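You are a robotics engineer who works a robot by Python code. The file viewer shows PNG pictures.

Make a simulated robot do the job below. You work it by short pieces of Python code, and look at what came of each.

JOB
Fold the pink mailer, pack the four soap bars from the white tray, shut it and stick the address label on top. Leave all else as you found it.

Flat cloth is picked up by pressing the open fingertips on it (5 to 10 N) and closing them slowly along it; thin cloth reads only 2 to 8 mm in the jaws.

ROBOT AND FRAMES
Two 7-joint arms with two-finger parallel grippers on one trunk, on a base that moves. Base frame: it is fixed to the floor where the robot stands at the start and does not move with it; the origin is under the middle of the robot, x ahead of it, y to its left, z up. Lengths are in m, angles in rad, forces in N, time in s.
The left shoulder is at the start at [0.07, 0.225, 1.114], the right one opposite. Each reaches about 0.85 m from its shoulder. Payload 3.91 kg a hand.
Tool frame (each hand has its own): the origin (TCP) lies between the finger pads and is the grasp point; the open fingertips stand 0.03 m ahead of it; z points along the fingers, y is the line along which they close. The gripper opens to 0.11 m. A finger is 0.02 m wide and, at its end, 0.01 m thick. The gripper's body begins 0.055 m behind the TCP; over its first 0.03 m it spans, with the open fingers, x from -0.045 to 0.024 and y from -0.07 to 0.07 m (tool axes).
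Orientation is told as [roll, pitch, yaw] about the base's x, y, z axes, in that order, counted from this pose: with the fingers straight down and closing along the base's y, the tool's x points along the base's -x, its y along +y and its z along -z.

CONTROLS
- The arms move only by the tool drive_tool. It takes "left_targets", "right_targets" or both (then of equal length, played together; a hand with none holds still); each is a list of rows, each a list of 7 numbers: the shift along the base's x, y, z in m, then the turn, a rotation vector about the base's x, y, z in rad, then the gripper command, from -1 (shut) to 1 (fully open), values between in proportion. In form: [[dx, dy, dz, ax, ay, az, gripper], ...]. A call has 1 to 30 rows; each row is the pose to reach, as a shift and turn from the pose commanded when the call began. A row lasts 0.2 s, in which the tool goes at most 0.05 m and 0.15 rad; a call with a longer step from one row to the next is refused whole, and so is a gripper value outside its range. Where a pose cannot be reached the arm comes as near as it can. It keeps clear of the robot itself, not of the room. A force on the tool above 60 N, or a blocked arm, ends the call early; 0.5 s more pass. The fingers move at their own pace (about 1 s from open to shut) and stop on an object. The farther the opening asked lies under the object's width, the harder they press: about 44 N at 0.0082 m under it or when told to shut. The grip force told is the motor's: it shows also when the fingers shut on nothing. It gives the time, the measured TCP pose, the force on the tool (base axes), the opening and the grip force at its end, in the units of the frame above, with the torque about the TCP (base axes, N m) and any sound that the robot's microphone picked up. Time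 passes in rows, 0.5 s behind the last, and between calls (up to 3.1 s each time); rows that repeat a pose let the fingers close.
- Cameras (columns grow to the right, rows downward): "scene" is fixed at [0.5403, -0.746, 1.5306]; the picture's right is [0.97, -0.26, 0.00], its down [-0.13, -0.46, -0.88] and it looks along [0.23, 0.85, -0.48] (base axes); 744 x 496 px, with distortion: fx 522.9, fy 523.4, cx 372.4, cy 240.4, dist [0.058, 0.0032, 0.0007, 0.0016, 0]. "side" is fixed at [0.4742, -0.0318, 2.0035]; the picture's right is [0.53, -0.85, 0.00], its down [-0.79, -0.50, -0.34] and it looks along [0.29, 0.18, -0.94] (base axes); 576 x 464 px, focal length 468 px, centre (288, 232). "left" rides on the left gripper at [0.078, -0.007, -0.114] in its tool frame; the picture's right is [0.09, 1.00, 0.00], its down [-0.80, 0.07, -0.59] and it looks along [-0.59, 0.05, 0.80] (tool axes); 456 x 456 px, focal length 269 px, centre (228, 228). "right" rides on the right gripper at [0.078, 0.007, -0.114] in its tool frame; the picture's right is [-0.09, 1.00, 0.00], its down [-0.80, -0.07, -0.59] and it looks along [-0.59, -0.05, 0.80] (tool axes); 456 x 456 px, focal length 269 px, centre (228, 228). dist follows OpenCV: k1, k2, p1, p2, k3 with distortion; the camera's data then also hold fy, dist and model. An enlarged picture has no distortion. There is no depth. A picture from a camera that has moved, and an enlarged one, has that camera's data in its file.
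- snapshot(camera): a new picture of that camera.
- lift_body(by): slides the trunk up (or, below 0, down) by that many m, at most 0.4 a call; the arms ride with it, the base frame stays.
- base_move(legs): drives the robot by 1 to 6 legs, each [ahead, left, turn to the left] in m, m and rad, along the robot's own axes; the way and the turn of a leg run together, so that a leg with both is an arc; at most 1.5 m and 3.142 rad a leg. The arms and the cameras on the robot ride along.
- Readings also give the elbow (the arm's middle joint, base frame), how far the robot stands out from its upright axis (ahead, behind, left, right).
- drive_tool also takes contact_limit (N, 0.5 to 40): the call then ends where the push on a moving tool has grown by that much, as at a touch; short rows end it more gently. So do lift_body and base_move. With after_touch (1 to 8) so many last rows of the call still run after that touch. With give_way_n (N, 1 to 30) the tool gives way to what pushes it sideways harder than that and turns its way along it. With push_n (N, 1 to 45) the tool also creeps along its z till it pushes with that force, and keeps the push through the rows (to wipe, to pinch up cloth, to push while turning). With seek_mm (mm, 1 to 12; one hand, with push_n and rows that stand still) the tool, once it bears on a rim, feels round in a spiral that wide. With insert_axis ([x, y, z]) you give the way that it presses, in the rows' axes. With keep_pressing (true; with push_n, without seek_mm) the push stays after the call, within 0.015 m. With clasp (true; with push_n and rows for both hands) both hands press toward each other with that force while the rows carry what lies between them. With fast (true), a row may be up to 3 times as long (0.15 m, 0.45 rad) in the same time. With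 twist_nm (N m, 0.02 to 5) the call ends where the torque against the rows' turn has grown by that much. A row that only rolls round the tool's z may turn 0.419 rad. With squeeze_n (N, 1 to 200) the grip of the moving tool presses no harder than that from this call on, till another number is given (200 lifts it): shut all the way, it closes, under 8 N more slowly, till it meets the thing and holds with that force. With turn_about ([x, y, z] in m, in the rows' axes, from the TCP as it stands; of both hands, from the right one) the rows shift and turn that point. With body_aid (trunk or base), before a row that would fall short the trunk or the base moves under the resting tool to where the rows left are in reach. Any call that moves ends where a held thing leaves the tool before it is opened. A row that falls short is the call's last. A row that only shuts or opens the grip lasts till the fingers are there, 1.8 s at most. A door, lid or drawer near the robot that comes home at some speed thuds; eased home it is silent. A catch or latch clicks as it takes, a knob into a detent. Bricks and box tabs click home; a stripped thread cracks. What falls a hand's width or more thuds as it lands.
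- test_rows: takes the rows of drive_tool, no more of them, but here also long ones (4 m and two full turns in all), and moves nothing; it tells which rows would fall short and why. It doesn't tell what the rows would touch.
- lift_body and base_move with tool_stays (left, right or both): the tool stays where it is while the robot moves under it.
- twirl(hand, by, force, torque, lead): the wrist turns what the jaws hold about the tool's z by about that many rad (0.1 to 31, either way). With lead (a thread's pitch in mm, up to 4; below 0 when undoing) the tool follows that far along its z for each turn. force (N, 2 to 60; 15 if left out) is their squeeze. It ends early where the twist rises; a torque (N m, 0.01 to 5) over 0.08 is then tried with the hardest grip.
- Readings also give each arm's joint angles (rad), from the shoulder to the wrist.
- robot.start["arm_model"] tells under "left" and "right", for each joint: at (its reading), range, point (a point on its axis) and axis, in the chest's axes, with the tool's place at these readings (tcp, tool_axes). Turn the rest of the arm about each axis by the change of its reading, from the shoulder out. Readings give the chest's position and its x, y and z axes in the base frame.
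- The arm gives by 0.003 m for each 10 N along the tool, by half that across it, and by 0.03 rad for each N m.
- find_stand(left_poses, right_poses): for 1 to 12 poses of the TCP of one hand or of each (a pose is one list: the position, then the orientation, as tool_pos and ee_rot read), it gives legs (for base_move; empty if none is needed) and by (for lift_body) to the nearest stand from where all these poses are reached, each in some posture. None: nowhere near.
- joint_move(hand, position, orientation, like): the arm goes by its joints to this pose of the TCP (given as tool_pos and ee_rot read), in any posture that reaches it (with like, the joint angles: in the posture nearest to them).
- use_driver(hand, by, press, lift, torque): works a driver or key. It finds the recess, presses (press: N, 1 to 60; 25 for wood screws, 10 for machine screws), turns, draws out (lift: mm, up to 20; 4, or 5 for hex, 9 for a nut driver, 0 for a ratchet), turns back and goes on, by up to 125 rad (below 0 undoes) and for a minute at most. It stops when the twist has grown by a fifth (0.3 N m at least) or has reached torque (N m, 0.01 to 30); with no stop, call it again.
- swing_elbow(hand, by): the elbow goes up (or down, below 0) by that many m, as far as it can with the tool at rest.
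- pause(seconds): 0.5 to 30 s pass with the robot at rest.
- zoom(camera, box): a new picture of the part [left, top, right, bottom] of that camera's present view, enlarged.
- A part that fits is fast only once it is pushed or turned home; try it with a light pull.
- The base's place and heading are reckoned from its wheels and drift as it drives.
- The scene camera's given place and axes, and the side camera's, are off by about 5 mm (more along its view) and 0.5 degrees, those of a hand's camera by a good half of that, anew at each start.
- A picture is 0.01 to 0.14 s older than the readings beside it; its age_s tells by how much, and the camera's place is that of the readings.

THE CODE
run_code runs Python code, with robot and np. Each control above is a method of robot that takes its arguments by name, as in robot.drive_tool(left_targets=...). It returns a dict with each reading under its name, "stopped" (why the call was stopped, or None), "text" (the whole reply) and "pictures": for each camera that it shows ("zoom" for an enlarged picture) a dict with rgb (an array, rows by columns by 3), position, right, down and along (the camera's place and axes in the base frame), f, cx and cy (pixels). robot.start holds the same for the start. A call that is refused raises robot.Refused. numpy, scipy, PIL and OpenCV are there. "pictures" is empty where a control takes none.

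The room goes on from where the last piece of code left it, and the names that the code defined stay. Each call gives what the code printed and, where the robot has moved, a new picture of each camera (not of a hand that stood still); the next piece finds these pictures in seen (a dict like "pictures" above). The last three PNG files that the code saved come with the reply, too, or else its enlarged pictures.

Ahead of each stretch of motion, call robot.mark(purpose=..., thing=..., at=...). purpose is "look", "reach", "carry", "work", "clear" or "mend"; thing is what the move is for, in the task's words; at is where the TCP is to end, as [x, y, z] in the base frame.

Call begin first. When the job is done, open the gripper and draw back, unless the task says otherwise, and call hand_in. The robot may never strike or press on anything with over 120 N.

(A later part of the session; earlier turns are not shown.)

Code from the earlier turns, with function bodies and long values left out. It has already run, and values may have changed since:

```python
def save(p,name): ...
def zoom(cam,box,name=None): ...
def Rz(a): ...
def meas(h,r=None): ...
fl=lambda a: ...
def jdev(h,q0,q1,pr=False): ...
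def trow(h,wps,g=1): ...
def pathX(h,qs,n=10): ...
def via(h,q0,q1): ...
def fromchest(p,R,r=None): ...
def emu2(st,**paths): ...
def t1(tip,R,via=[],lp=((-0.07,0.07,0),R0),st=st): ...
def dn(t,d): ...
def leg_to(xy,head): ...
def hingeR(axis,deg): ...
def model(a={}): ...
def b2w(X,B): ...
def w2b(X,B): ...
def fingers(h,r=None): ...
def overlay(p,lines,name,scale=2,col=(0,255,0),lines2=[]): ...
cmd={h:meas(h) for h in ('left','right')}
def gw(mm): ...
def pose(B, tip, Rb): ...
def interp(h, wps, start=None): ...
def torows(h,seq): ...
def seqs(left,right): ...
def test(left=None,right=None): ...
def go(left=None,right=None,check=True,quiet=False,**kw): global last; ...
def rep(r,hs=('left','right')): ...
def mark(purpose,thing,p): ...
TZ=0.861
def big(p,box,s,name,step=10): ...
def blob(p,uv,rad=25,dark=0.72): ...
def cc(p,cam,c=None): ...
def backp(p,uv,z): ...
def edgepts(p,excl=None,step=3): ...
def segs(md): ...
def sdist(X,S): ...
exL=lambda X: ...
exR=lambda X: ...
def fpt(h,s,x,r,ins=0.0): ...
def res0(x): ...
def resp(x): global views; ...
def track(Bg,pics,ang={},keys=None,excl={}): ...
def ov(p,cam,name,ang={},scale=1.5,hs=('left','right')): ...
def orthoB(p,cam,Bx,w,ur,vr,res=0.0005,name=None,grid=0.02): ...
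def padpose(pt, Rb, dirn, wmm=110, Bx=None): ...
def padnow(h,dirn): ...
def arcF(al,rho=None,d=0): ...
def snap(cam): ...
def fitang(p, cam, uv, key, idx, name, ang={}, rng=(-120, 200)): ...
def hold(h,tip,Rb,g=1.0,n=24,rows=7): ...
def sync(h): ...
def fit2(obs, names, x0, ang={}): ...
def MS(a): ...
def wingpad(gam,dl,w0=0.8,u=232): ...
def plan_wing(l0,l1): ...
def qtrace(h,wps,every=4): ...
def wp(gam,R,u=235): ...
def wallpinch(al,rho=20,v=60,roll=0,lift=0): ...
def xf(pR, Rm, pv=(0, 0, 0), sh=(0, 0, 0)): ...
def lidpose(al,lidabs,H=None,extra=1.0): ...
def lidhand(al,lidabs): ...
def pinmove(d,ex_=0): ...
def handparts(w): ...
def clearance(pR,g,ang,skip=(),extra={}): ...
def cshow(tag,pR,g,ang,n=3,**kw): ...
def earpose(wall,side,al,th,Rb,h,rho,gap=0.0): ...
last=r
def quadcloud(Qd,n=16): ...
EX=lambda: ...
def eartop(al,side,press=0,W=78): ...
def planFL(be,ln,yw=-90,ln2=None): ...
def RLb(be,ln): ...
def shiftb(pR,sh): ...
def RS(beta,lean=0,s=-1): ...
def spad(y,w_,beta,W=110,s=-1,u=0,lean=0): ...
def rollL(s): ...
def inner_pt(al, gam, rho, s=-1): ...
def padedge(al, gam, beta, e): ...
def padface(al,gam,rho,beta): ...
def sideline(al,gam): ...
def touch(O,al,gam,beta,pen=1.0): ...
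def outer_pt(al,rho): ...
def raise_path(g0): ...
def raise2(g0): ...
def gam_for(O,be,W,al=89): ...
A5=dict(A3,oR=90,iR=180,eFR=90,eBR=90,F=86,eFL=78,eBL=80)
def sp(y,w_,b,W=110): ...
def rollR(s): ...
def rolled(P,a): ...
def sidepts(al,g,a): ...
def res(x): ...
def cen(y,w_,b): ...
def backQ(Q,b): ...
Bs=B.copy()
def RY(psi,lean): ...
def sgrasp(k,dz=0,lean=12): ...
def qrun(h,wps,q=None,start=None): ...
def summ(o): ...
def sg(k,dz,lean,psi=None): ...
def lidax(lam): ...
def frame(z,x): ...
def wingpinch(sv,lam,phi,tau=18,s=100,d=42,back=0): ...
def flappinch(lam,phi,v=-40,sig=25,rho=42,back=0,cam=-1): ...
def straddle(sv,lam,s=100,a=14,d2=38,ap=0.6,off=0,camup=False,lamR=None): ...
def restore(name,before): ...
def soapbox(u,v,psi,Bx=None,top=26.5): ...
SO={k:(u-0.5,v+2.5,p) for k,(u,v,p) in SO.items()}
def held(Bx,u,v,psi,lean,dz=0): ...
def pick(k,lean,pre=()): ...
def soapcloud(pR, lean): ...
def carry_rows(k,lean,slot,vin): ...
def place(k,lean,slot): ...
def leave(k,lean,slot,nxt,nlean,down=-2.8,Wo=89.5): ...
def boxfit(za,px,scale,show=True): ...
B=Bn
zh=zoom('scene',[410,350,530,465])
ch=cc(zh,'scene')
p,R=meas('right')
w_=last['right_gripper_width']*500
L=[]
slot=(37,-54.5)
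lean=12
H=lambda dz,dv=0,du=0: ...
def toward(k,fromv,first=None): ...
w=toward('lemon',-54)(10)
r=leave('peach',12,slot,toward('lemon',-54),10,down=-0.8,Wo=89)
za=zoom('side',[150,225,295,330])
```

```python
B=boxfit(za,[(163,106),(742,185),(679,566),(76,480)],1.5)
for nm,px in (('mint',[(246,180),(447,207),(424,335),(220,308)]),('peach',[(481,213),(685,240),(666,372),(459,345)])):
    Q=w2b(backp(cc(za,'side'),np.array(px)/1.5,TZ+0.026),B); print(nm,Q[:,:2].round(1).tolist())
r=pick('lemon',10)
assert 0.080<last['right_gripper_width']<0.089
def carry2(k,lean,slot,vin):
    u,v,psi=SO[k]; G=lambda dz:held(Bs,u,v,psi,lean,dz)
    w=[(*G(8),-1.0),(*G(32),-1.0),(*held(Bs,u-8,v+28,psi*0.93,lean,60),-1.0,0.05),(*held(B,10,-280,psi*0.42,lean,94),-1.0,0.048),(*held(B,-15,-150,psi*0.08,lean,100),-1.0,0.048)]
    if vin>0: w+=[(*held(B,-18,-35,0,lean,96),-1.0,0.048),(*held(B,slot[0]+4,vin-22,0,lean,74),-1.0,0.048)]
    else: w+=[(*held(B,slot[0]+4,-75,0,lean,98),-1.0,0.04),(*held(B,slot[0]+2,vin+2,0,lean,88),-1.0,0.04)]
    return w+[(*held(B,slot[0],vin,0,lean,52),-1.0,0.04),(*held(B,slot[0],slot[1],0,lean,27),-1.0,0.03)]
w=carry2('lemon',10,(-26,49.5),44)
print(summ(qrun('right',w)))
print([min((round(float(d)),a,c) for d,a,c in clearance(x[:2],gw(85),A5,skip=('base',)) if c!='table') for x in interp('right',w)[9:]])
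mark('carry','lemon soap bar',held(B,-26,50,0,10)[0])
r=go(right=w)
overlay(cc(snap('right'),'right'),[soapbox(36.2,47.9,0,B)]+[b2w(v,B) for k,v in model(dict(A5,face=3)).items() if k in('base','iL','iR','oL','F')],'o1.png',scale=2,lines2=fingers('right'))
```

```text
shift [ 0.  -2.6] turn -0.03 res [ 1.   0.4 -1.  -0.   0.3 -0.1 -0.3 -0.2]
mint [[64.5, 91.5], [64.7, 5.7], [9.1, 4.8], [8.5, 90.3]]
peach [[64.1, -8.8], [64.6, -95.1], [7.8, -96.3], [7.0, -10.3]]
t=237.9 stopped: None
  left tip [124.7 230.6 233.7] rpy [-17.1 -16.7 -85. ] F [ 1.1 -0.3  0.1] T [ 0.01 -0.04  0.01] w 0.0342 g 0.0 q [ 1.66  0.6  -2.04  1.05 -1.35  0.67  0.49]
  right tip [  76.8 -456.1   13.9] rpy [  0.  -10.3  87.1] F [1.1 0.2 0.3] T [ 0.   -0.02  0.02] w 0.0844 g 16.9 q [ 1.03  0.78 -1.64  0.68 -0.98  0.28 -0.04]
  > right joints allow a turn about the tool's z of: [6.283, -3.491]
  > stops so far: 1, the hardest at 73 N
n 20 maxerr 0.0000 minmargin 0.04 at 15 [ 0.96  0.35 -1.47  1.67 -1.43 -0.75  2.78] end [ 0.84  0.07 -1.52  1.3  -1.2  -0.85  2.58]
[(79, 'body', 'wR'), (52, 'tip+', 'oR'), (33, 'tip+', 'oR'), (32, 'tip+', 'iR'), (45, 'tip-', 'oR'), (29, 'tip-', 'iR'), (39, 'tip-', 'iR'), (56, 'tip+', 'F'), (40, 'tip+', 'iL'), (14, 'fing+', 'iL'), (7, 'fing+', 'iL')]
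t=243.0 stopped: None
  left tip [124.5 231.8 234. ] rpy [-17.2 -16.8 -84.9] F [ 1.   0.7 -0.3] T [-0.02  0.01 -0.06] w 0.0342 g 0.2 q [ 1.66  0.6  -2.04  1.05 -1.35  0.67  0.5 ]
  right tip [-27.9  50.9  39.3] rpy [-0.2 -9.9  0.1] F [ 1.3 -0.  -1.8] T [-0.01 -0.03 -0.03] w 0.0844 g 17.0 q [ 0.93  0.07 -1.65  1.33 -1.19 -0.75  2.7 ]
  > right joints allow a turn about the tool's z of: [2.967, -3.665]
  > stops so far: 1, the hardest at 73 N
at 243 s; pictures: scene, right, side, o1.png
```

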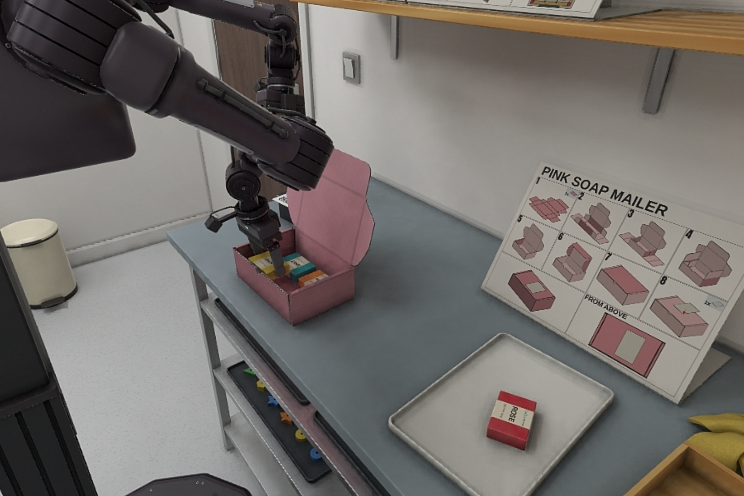

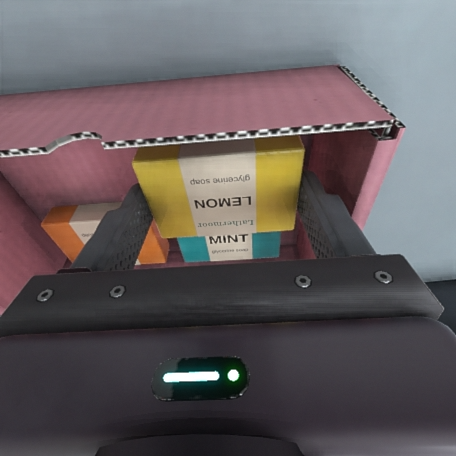

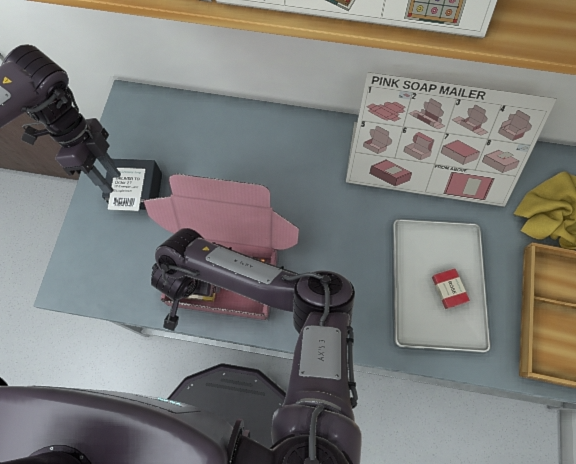

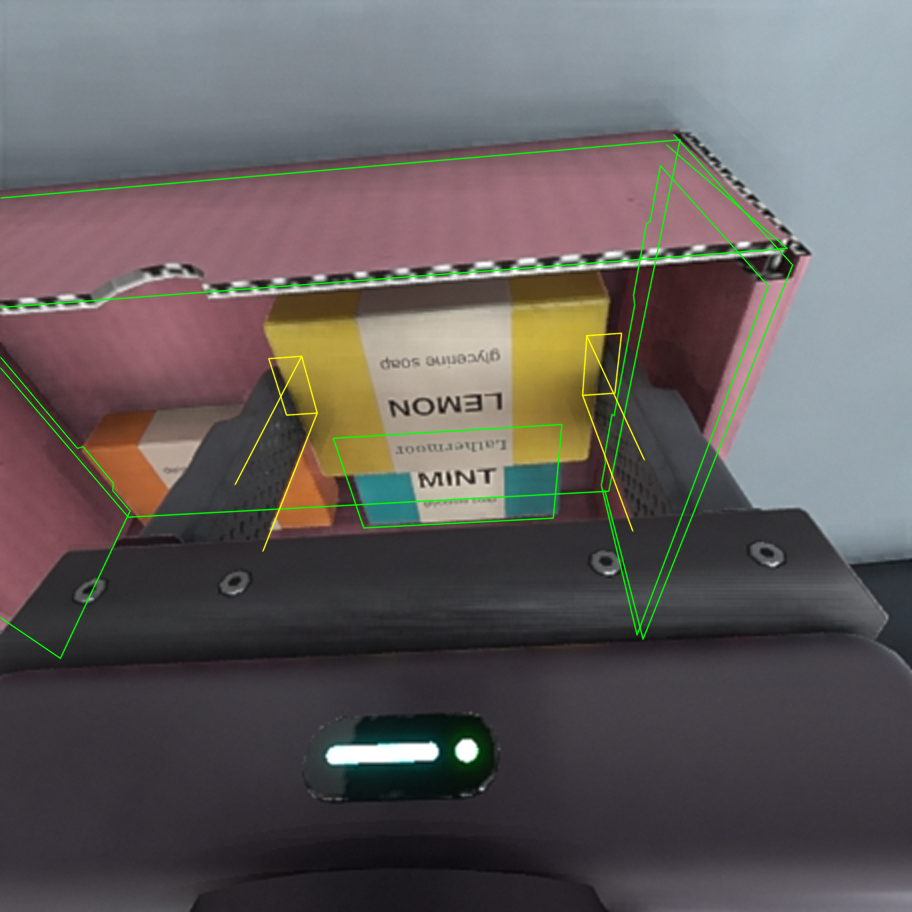

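```python
slot=(-21.5,49.5); lean=10
H=lambda dz,dv=0,du=0:held(B,slot[0]+du,slot[1]+dv,0,lean,dz)
mark('carry','lemon soap bar',H(0)[0])
r=go(right=[(*H(16,0,-1),-1.0),(*H(5),-1.0),(*H(-0.3),-1.0)],quiet=True); print(w2b(meas('right')[0]+0.03*meas('right')[1][:,2],B).round(1),last['right_ft_force'],r['stopped'])
assert last['right_ft_force'][2]<8
def toward(k,fromv):
    def f(lean):
        u,v,psi=SO[k]
        w=[(*held(B,-12,fromv-30,0,11,82),gw(96),0.045)]
        return w+[(*held(B,-5,-135,-2,lean,94),gw(104),0.048),(*held(Bs,u*0.5,-340,psi*0.4,lean,84),gw(104),0.048),(*held(Bs,u,v+20,psi*0.95,lean,58),gw(104),0.045),(*held(Bs,u,v,psi,lean,42),gw(104),0.045)]
    return f
r=leave('lemon',10,slot,toward('rose',50),10,down=-0.5,Wo=89)
overlay(cc(snap('right'),'right'),[soapbox(*SO[k]) for k in ('rose',)],'o1.png',scale=1.5,lines2=fingers('right'))
za=zoom('side',[150,225,295,330]); overlay(cc(za,'side'),[soapbox(36.2,47.9,0,B),soapbox(36,-53,0,B),soapbox(-27,51,0,B)]+[b2w(v,B) for k,v in model(dict(A5,face=3)).items() if k in('base','iL','iR','F')],'o2.png',scale=1.5)
```

```text
[-22.   49.9  14.6] [0.4, -0.3, -0.5] None
t=249.5 stopped: None
  left tip [124.6 230.7 234.7] rpy [-17.4 -16.7 -84.9] F [ 0.1  0.4 -1.2] T [-0.01  0.   -0.03] w 0.0342 g 0.1 q [ 1.66  0.59 -2.04  1.04 -1.35  0.67  0.49]
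  right tip [  57.2 -552.6   54.9] rpy [ -0.1 -10.3 -65. ] F [-0.7  0.2  0.6] T [0.02 0.01 0.  ] w 0.1034 g 0.0 q [ 0.92  1.04 -1.38  1.   -0.98 -0.22  2.58]
  > right joints allow a turn about the tool's z of: [0.524, -6.109]
  > stops so far: 1, the hardest at 73 N
at 250 s; pictures: scene, right, side, o1.png, o2.png
```

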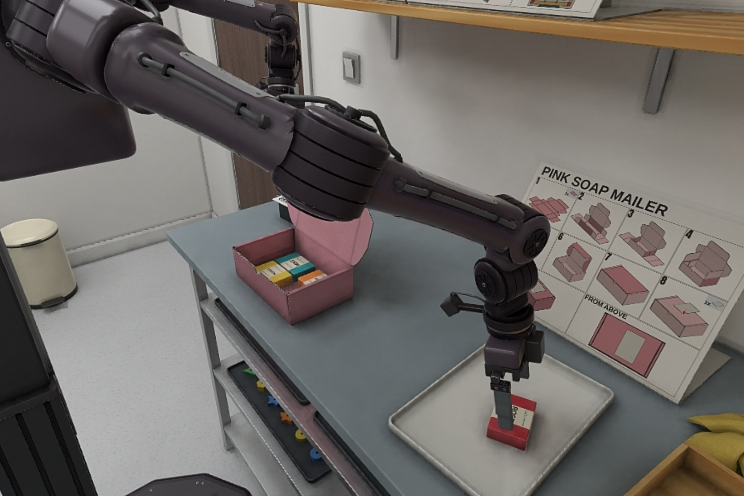

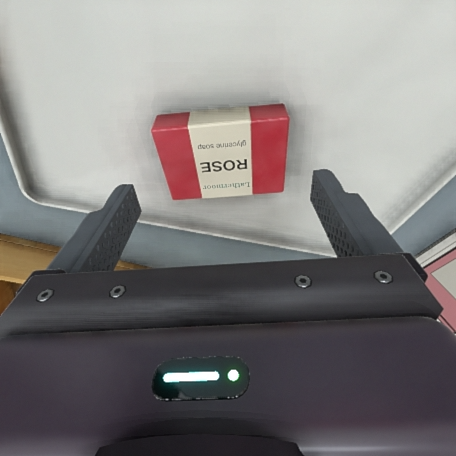

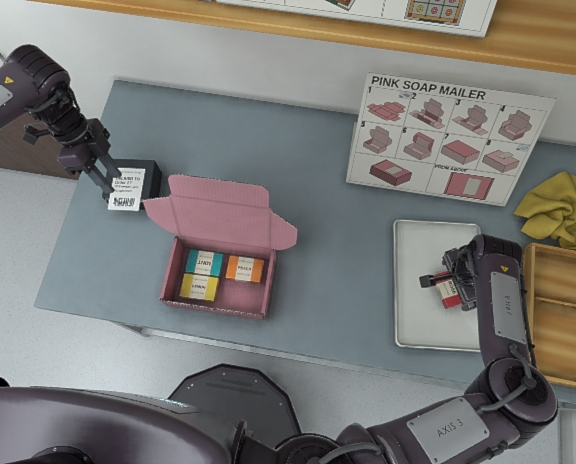

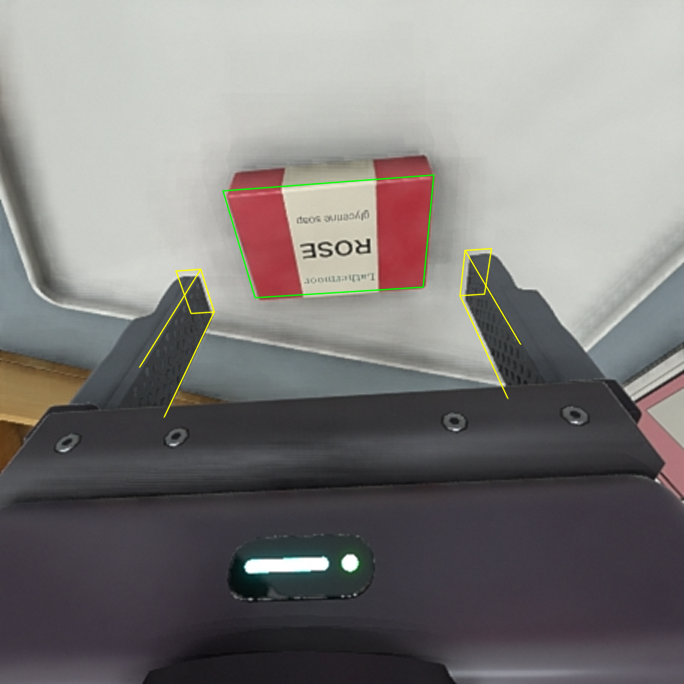

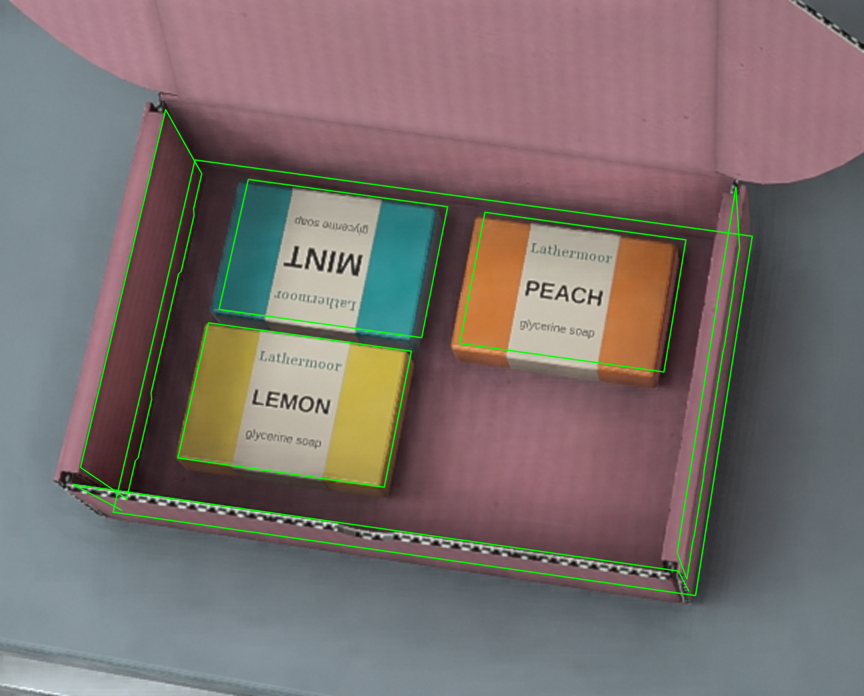

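```python
B=boxfit(za,[(156,106),(735,186),(671,566),(68,480)],1.5)
Q=w2b(backp(cc(za,'side'),np.array([(207,323),(412,351),(386,487),(178,457)])/1.5,TZ+0.026),B); print('lemon',Q[:,:2].round(1).tolist())
r=pick('rose',10)
assert 0.080<last['right_gripper_width']<0.089
tipS=w2b(meas('right')[0]+0.03*meas('right')[1][:,2],Bs); off=Rz(-SO['rose'][2])@(tipS-[*SO['rose'][:2],0]); print('tips from the bar centre',off.round(1))
slot=(-26+off[0]-1.2+1,-54)
w=carry2('rose',10,slot,-47)
print(summ(qrun('right',w)))
print([min((round(float(d)),a,c) for d,a,c in clearance(x[:2],gw(85),A5,skip=('base',)) if c!='table') for x in interp('right',w)[9:]])
mark('carry','rose soap bar',held(B,*slot,0,10)[0])
r=go(right=w)
overlay(cc(snap('right'),'right'),[soapbox(*Q.mean(0)[:2],0,B),soapbox(36,-53,0,B)]+[b2w(v,B) for k,v in model(dict(A5,face=3)).items() if k in('base','iL','iR','oR','F')],'o1.png',scale=2,lines2=fingers('right'))
```

```text
shift [-0.5  2.9] turn -0.06 res [ 0.9  0.4 -1.1 -0.3  0.3  0.3 -0.1 -0.3]
lemon [[1.9, 91.3], [2.3, 5.5], [-54.7, 5.0], [-54.6, 90.8]]
t=252.2 stopped: None
  left tip [124.9 228.2 234.7] rpy [-17.4 -16.7 -84.9] F [-1.   0.  -0.1] T [-0.   -0.01 -0.02] w 0.0342 g 0.1 q [ 1.66  0.59 -2.04  1.04 -1.35  0.67  0.49]
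  right tip [  57.2 -556.1   12.9] rpy [ -0.1 -10.3 -64.9] F [ 1.2 -0.1  0.2] T [0.03 0.06 0.01] w 0.0845 g 16.9 q [ 0.86  0.94 -1.38  0.84 -0.9  -0.18  2.52]
  > right joints allow a turn about the tool's z of: [4.887, -6.109]
  > stops so far: 1, the hardest at 73 N
tips from the bar centre [-0.1 -1.2 12.9]
n 17 maxerr 0.0000 minmargin 0.05 at 13 [ 0.93  0.48 -1.45  1.77 -1.41 -0.75  2.73] end [ 0.82  0.4  -1.51  1.57 -1.16 -0.82  2.51]
[(44, 'body', 'wR'), (35, 'tip+', 'oR'), (33, 'tip+', 'iR'), (45, 'tip-', 'oR'), (30, 'tip-', 'iR'), (26, 'tip-', 'iR'), (11, 'fing-', 'iR'), (2, 'fing-', 'iR')]
t=256.6 stopped: None
  left tip [126.  229.3 234.1] rpy [-17.2 -16.8 -84.9] F [ 0.1 -0.8 -0.3] T [ 0.02  0.01 -0.01] w 0.0342 g 0.1 q [ 1.66  0.6  -2.04  1.05 -1.35  0.67  0.49]
  right tip [-27.3 -52.5  41. ] rpy [-0.2 -9.7  0.1] F [ 0.2  0.7 -0.9] T [ 0.03  0.03 -0.05] w 0.0845 g 16.9 q [ 0.95  0.39 -1.67  1.61 -1.13 -0.74  2.63]
  > right joints allow a turn about the tool's z of: [3.491, -6.109]
  > stops so far: 1, the hardest at 73 N
at 257 s; pictures: scene, right, side, o1.png
```

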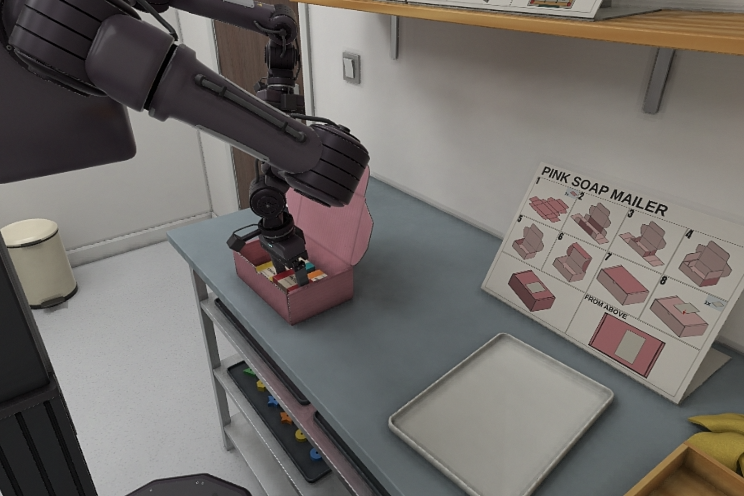

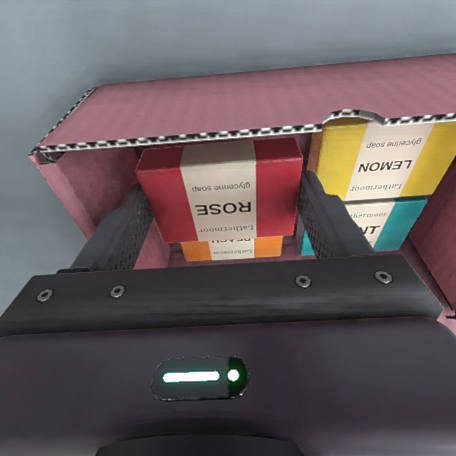

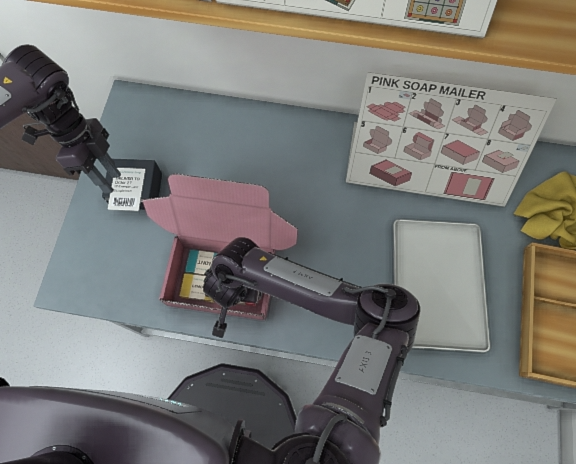

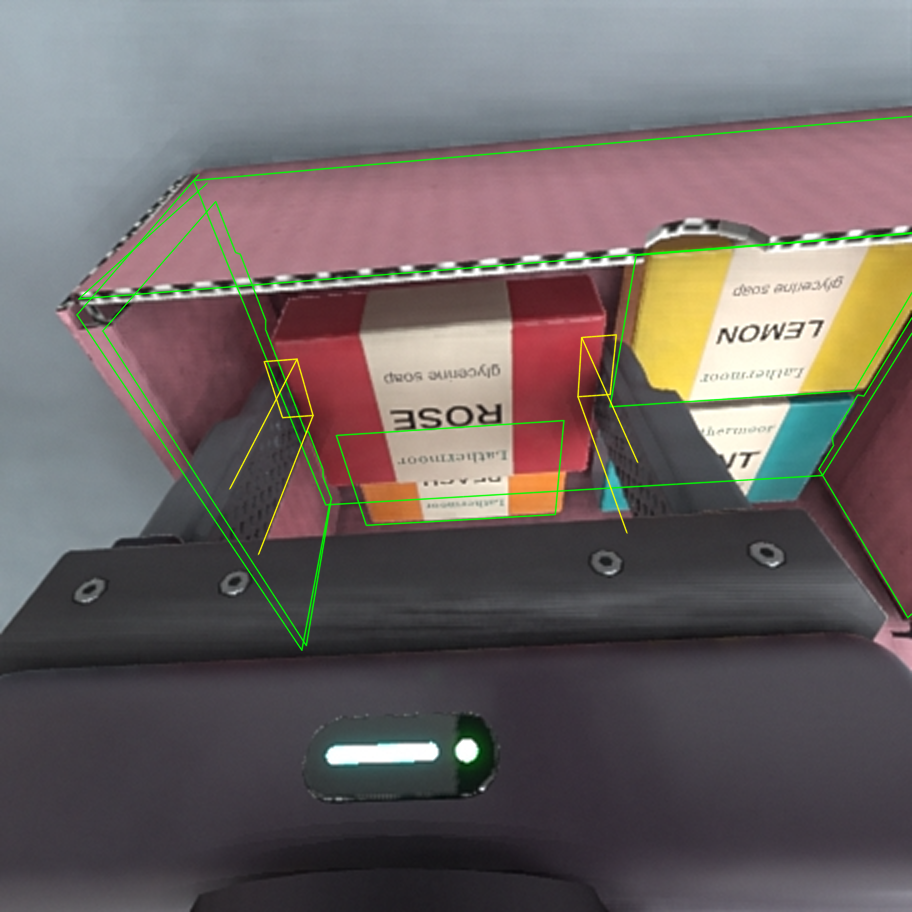

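```python
lean=10; H=lambda dz,dv=0,du=0:held(B,slot[0]+0.5+du,slot[1]+dv,0,lean,dz)
mark('carry','rose soap bar',H(0)[0])
r=go(right=[(*H(16),-1.0),(*H(5),-1.0),(*H(-1.8),-1.0)],quiet=True); print(w2b(meas('right')[0]+0.03*meas('right')[1][:,2],B).round(1),last['right_ft_force'],r['stopped'])
assert last['right_ft_force'][2]<8
mark('clear','rose soap bar',H(80)[0])
Rw0=[(*H(-1.8),gw(89)),(*H(17,0.5),gw(89),0.03),(*H(50,8,3),gw(89),0.04),(*H(88,0,10),gw(75),0.04)]
Rw=[(*pose(B,(0,-110,140),RS(7,6)@Rz(-12)),gw(50),0.048),(*pose(B,(35,-175,205),RS(15,0)@Rz(-40)),gw(36),0.048),(*wingpinch(-1,106,16,back=52),gw(36),0.04)]
print(summ(qrun('right',Rw0+Rw)))
print([min((round(float(d)),a,c) for d,a,c in clearance(x[:2],x[2],A5,skip=('base',)) if c!='table') for x in interp('right',Rw0+Rw)[3:]])
cmd['left']=meas('left')
n=len(interp('right',Rw0+Rw)); LP0=wingpinch(1,106,0,back=52)
Lw=[(*cmd['left'],gw(34))]*(n-4)+[(*LP0,gw(36),0.02)]
print(test(Lw,Rw0+Rw))
r=go(right=Rw0,quiet=True)
mark('reach','wings of the lid',Rw[-1][0])
n=len(interp('right',Rw)); Lw=[(*cmd['left'],gw(34))]*max(0,n-4)+[(*LP0,gw(34),0.02)]
r=go(Lw,Rw)
za=zoom('side',[150,225,295,330],'za.png'); ov(snap('right'),'right','o1.png',A5,scale=1.6,hs=['right']); ov(snap('left'),'left','o2.png',A5,scale=1.6,hs=['left'])
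```

```text
[-26.7 -51.5  11.3] [0.4, -0.3, -0.9] None
n 14 maxerr 0.0000 minmargin 0.07 at 3 [ 0.94  0.41 -1.46  1.69 -1.39 -0.76  2.72] end [ 1.49  0.6  -1.68  1.28 -1.36  0.33  0.99]
[(24, 'tip-', 'iR'), (38, 'tip-', 'iR'), (52, 'body', 'wR'), (49, 'body', 'wR'), (42, 'tip-', 'wR'), (35, 'tip-', 'wR'), (34, 'tip-', 'wR'), (16, 'tip-', 'wR'), (11, 'tip-', 'wR'), (17, 'tip-', 'wR'), (28, 'tip+', 'wR')]
every row is in reach
t=262.8 stopped: None
  left tip [116.3 166.2 222.3] rpy [-16.5 -17.6 -85.1] F [ 0.3 -0.3  0. ] T [ 0.02 -0.01  0.03] w 0.0342 g 0.1 q [ 1.64  0.57 -2.    1.19 -1.24  0.61  0.7 ]
  right tip [ 100.7 -165.2  225.4] rpy [ 15.9 -13.1  69.6] F [-0.3  0.5  0.2] T [-0.01  0.01  0.01] w 0.0367 g 0.0 q [ 1.57  0.61 -1.82  1.34 -1.26  0.4   1.06]
  > left joints allow a turn about the tool's z of: [4.014, -2.443]
  > right joints allow a turn about the tool's z of: [1.92, -4.363]
  > stops so far: 1, the hardest at 73 N
at 263 s; pictures: scene, right, left, side, za.png, o1.png, o2.png
```

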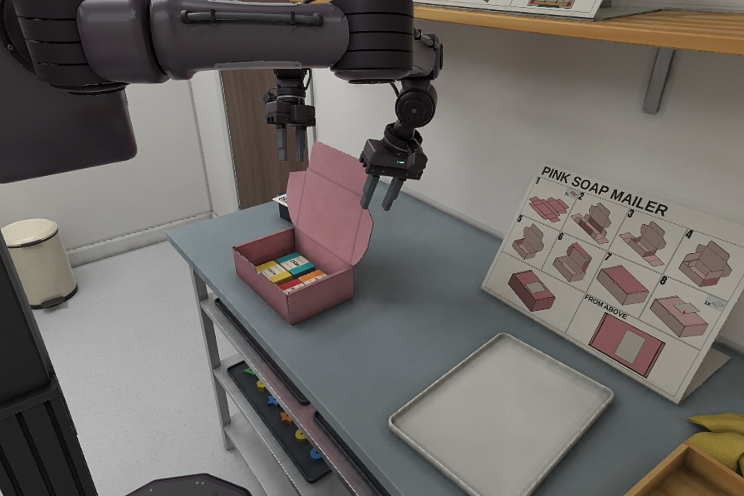

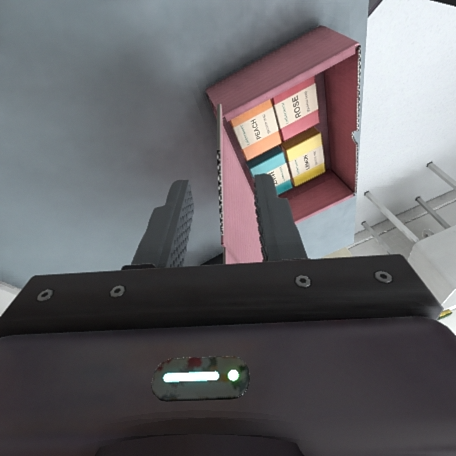

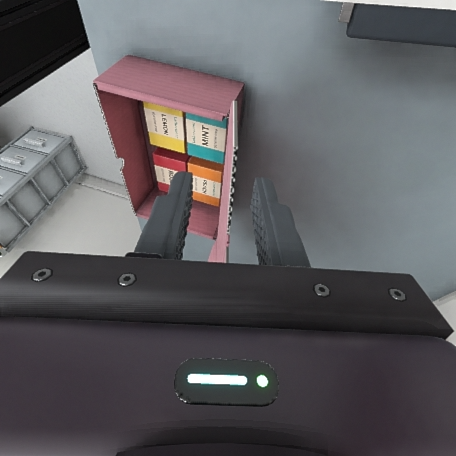

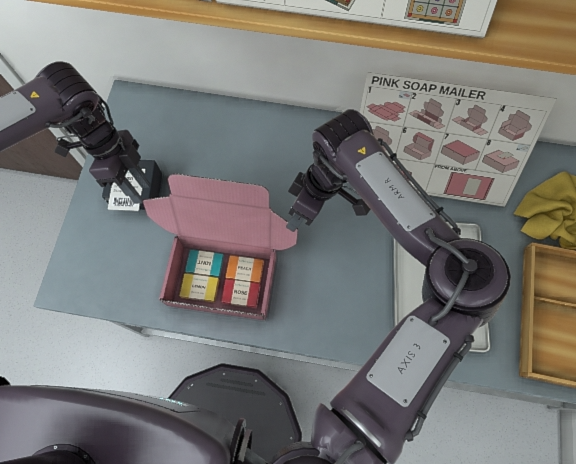

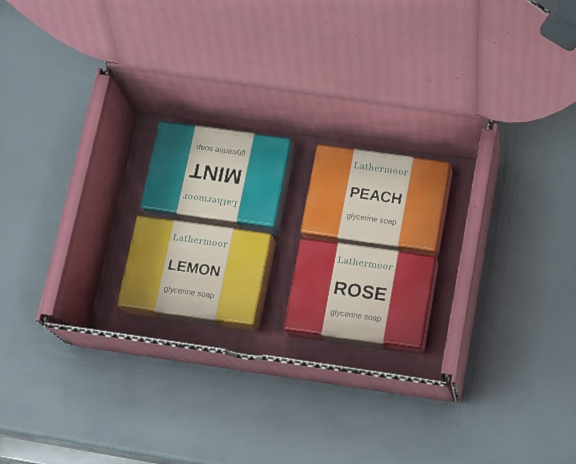

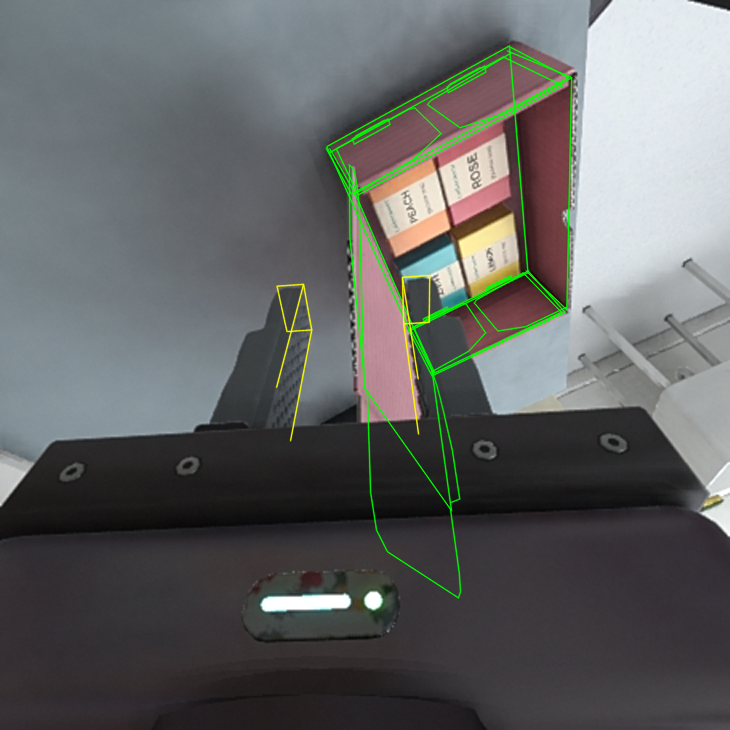

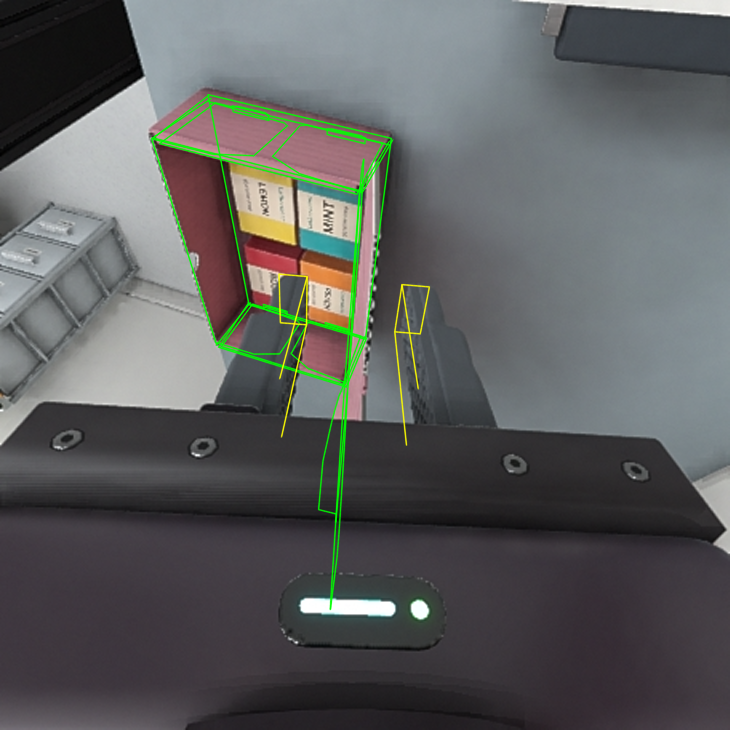

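```python
B=boxfit(za,[(104,71),(489,125),(447,378),(45,320)],1.0)
cmd['left']=meas('left'); cmd['right']=meas('right')
Lw=[(*wingpinch(1,107.5,-2,back=25),gw(34)),(*wingpinch(1,107.5,-2),gw(28)),(*wingpinch(1,107.5,-2),-1.0)]
Rw=[(*wingpinch(-1,107,16,back=25),gw(34)),(*wingpinch(-1,107,16),gw(28)),(*wingpinch(-1,107,16),-1.0)]
N=13
Lf=[(*wingpinch(1,107.5-6.5*i/N,-2+99*i/N),-1.0) for i in range(1,N+1)]; Rf=[(*wingpinch(-1,107-6*i/N,16+81*i/N),-1.0) for i in range(1,N+1)]
print(test(Lw+Lf,Rw+Rf),len(interp('left',Lw+Lf)),len(interp('right',Rw+Rf)))
print(summ(qrun('left',Lw+Lf)),summ(qrun('right',Rw+Rf)))
cshow('endL',Lf[-1][:2],-1,dict(A5,lid=-11,wL=97,wR=97),skip=('wL',))
mark('reach','wings of the lid',Rw[-1][0])
r=go(Lw,Rw,squeeze_n=18)
assert 0.001<last['left_gripper_width']<0.005 and 0.001<last['right_gripper_width']<0.005
mark('work','wings of the lid',Rf[-1][0])
r=go(Lf,Rf)
```

```text
shift [-0.3  0.2] turn -0.07 res [ 0.7  0.3 -0.4 -0.6  0.   0.3 -0.3 -0. ]
every row is in reach 16 16
n 16 maxerr 0.0000 minmargin 0.12 at 15 [ 1.43  0.58 -1.72  1.75 -1.35 -0.29  2.87] end [ 1.43  0.58 -1.72  1.75 -1.35 -0.29  2.87] n 16 maxerr 0.0000 minmargin 0.11 at 15 [ 1.43  0.46 -1.73  1.68 -1.35 -0.27  2.88] end [ 1.43  0.46 -1.73  1.68 -1.35 -0.27  2.88]
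endL [(17, 'body', 'flap'), (30, 'tip-', 'lid'), (31, 'tip+', 'lid')]
t=266.9 stopped: None
  left tip [109.  151.5 170.1] rpy [-18.2 -17.6 -86.4] F [-0.8 -0.3 -0.7] T [ 0.07 -0.09 -0.02] w 0.0024 g 18.4 q [ 1.53  0.49 -2.02  1.09 -1.18  0.61  0.66]
  right tip [  94.9 -150.8  175.1] rpy [ 16.6 -12.7  69.8] F [ 0.4 -0.5  1. ] T [-0.    0.02 -0.07] w 0.0027 g 17.2 q [ 1.48  0.55 -1.83  1.28 -1.19  0.36  1.05]
  > left joints allow a turn about the tool's z of: [4.014, -2.443]
  > right joints allow a turn about the tool's z of: [2.094, -4.363]
  > stops so far: 1, the hardest at 73 N
t=269.9 stopped: None
  left tip [ 55.5 105.1 181.5] rpy [ 1.5 -6.8  6.9] F [-0.4 -0.1 -0.5] T [-0.07  0.14 -0.11] w 0.0024 g 19.2 q [ 1.45  0.57 -1.76  1.75 -1.33 -0.27  2.88]
  right tip [  56.4 -103.9  182.2] rpy [-1.5 -6.9 -6.6] F [ 0.7  0.9 -1.4] T [ 0.05 -0.12  0.13] w 0.0025 g 17.3 q [ 1.46  0.46 -1.76  1.69 -1.33 -0.26  2.89]
  > left joints allow a turn about the tool's z of: [6.109, -0.175]
  > right joints allow a turn about the tool's z of: [0.175, -6.283]
  > stops so far: 1, the hardest at 73 N
at 270 s; pictures: scene, right, left, side
```

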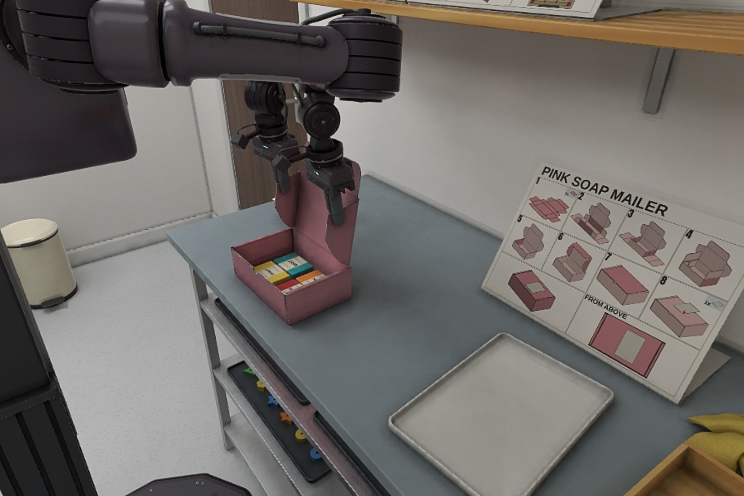

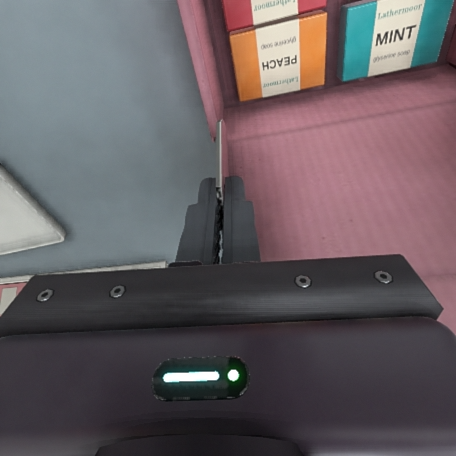

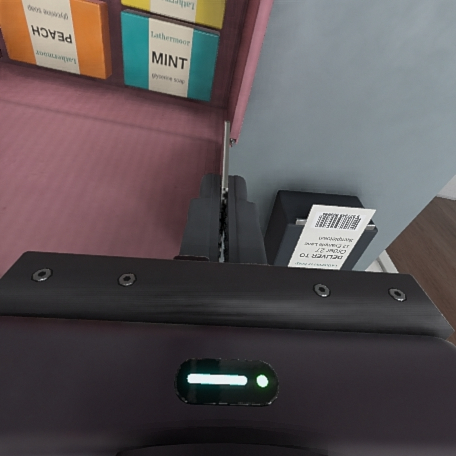

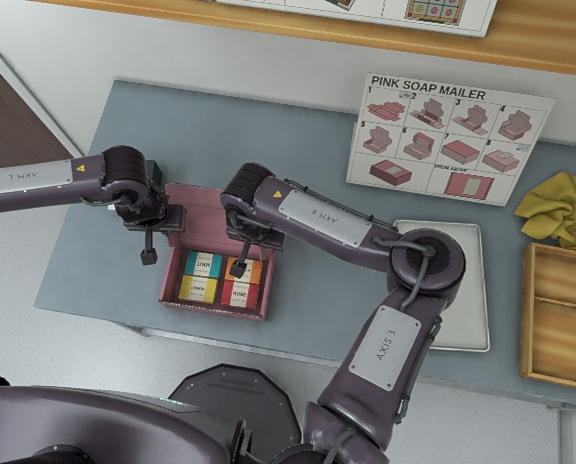

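```python
A6=dict(A5,lid=-14,wL=47,wR=47)
def unwind(sv): return [(*wingpinch(sv,l,f,back=b),gw(30)) for l,f,b in ((101,90,0),(101.5,82,0),(102,74,0),(102.5,66,2),(103,58,14),(103.5,51,34),(104,44,54))]
Lw=unwind(1)+[(*shiftb(wingpinch(1,104,33,back=66),(0,22,0)),gw(36),0.04),(*straddle(1,104,off=85)[:2],gw(46),0.04)]
Rw=unwind(-1)+[(*shiftb(wingpinch(-1,104,33,back=95),(0,0,0)),gw(34),0.045),(*shiftb(flappinch(104,0,sig=28,back=70),(0,-35,0)),gw(34),0.04),(*flappinch(104,0,sig=30,back=48),gw(34),0.03)]
for h,w in (('left',Lw),('right',Rw)):
    print(h,summ(qrun(h,w)),[min((round(float(d)),a,c) for d,a,c in clearance(x[:2],x[2],A6,extra=EX(),skip=('base',)) if c!='table') for x in interp(h,w)[5:]])
print(test(Lw,Rw))
```

```text
left n 17 maxerr 0.0000 minmargin 0.18 at 0 [ 1.45  0.62 -1.76  1.78 -1.28 -0.26  2.72] end [ 1.47  0.4  -2.37  0.66 -0.87  1.59  0.3 ] [(10, 'tip+', 'wL'), (27, 'tip-', 'wL'), (33, 'tip-', 'wL'), (43, 'tip-', 'wL'), (41, 'tip-', 'wL'), (40, 'tip-', 'wL'), (38, 'tip-', 'wL'), (38, 'tip-', 'wL'), (38, 'tip-', 'wL'), (39, 'tip-', 'wL'), (40, 'tip-', 'wL'), (42, 'tip-', 'wL')]
right n 16 maxerr 0.0000 minmargin 0.18 at 0 [ 1.46  0.51 -1.77  1.72 -1.29 -0.25  2.74] end [ 1.71  0.42 -1.88  1.2  -1.12  0.73  0.95] [(10, 'tip-', 'wR'), (27, 'tip+', 'wR'), (46, 'tip+', 'wR'), (66, 'tip+', 'flap'), (51, 'tip-', 'flap'), (39, 'tip-', 'flap'), (31, 'tip-', 'flap'), (33, 'tip-', 'flap'), (40, 'tip+', 'flap'), (25, 'tip+', 'flap'), (17, 'tip+', 'flap')]
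every row is in reach
at 270 s; pictures: scene, side
```

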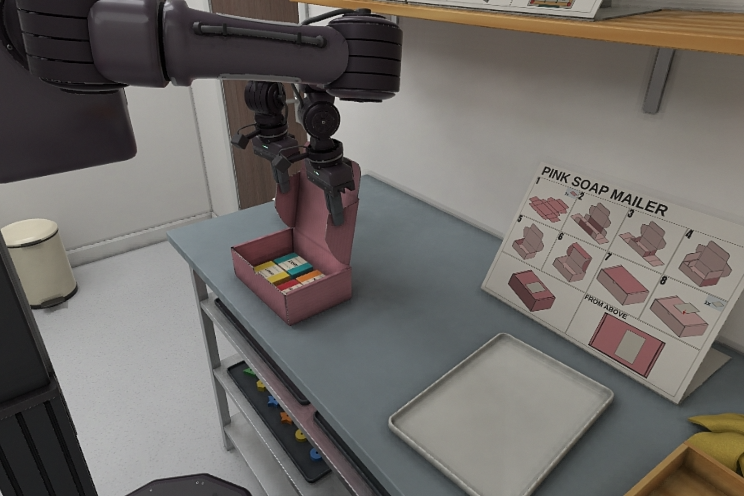

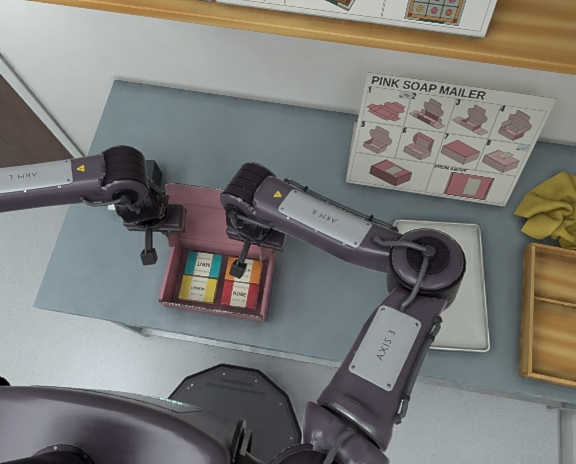

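```python
sd=snap('side'); sc=snap('scene')
for px in ((300,19),(420,45),(560,75)): print('shelf front (side cam, z=1.41)',w2b(backp(cc(sd,'side'),np.array([px],float),1.41),B).round(0))
FP=lambda lam,f,back=0:flappinch(lam,f,v=-58,sig=45,rho=38,back=back)
for nm,pR in (('pre',FP(104,0,52)),('pinch',FP(104,0)),('straddleL',straddle(1,104,off=85)[:2]),('straddleR',straddle(-1,104,off=60)[:2])):
    print(nm,[w2b(pR[0]-d*pR[1][:,2],B).round(0).tolist() for d in (0.19,0.27)])
Rw=unwind(-1)+[(*shiftb(wingpinch(-1,104,33,tau=26,back=88),(0,0,0)),gw(34),0.045),(*shiftb(FP(104,0,62),(0,-25,0)),gw(34),0.04),(*FP(104,0,52),gw(34),0.03)]
print(summ(qrun('right',Rw)),[min((round(float(d)),a,c) for d,a,c in clearance(x[:2],x[2],A6,extra=EX(),skip=('base',)) if c!='table') for x in interp('right',Rw)[5:]])
w6=[(*FP(104,0),-1.0)]+[(*FP(104,f),-1.0) for f in (25,50,75,108)]
print(summ(qrun('right',Rw+w6)),test(Lw,Rw+w6))
for f in (50,75,108): cshow(f,FP(104,f),-1,dict(A6,flap=f),skip=('flap',))
```

```text
shelf front (side cam, z=1.41) [[ 320. -138.  549.]]
shelf front (side cam, z=1.41) [[ 295. -332.  549.]]
shelf front (side cam, z=1.41) [[ 268. -548.  549.]]
pre [[169.0, -250.0, 447.0], [183.0, -307.0, 501.0]]
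pinch [[160.0, -214.0, 411.0], [174.0, -270.0, 466.0]]
straddleL [[214.0, 331.0, 334.0], [249.0, 391.0, 375.0]]
straddleR [[204.0, -313.0, 321.0], [238.0, -372.0, 362.0]]
n 16 maxerr 0.0000 minmargin 0.18 at 0 [ 1.46  0.51 -1.77  1.72 -1.29 -0.25  2.74] end [ 1.55  0.65 -1.75  1.26 -1.    0.78  0.87] [(10, 'tip-', 'wR'), (27, 'tip+', 'wR'), (41, 'tip+', 'wR'), (58, 'tip+', 'wR'), (62, 'tip-', 'flap'), (48, 'tip-', 'flap'), (38, 'tip-', 'flap'), (33, 'tip-', 'flap'), (34, 'tip+', 'flap'), (23, 'tip+', 'flap'), (16, 'tip+', 'flap')]
n 35 maxerr 0.0000 minmargin 0.18 at 0 [ 1.46  0.51 -1.77  1.72 -1.29 -0.25  2.74] end [ 0.58  0.86 -1.66  1.7   0.75  0.24 -0.74] every row is in reach
50 [(29, 'tip+', 'lid'), (29, 'tip-', 'lid'), (45, 'fing+', 'lid')]
75 [(29, 'tip+', 'lid'), (29, 'tip-', 'lid'), (45, 'fing+', 'lid')]
108 [(21, 'body', 'wR'), (25, 'tip+', 'lid'), (28, 'tip-', 'lid')]
at 270 s; pictures: scene, side
```

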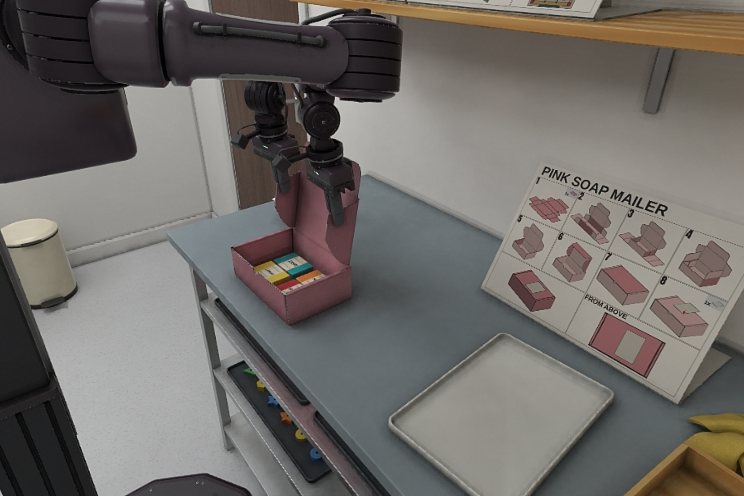

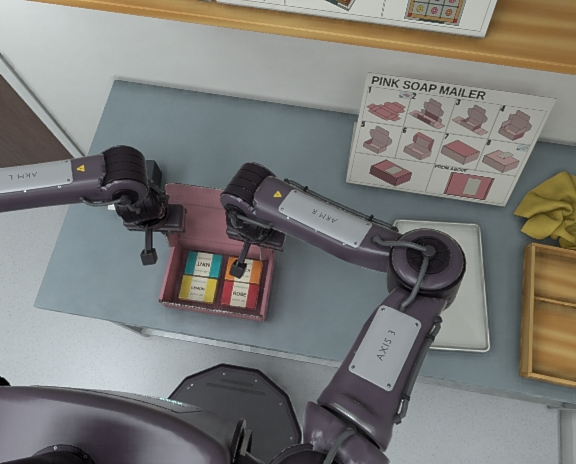

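```python
mark('reach','front flap of the lid',Rw[-1][0])
r=go(Lw,Rw)
za=zoom('side',[130,165,320,330]); ov(za,'side','o3.png',A6,scale=1.9)
ov(snap('right'),'right','o1.png',A6,scale=1.6,hs=['right']); ov(snap('left'),'left','o2.png',A6,scale=1.6,hs=['left'])
```

```text
t=274.4 stopped: None
  left tip [119.2 168.  219.9] rpy [-24.4 -55.7 -91.6] F [-0.8  0.4  0.4] T [-0.01 -0.01  0.  ] w 0.0464 g 0.1 q [ 1.48  0.4  -2.37  0.68 -0.86  1.58  0.3 ]
  right tip [131.2 -92.8 295.7] rpy [ 19.1 -43.1  76.5] F [0.7 0.1 0.1] T [0.02 0.02 0.  ] w 0.0346 g 0.1 q [ 1.56  0.66 -1.78  1.29 -0.96  0.78  0.9 ]
  > left joints allow a turn about the tool's z of: [4.538, -2.094]
  > right joints allow a turn about the tool's z of: [2.443, -4.538]
  > stops so far: 1, the hardest at 73 N
at 274 s; pictures: scene, right, left, side, o3.png, o1.png, o2.png
```

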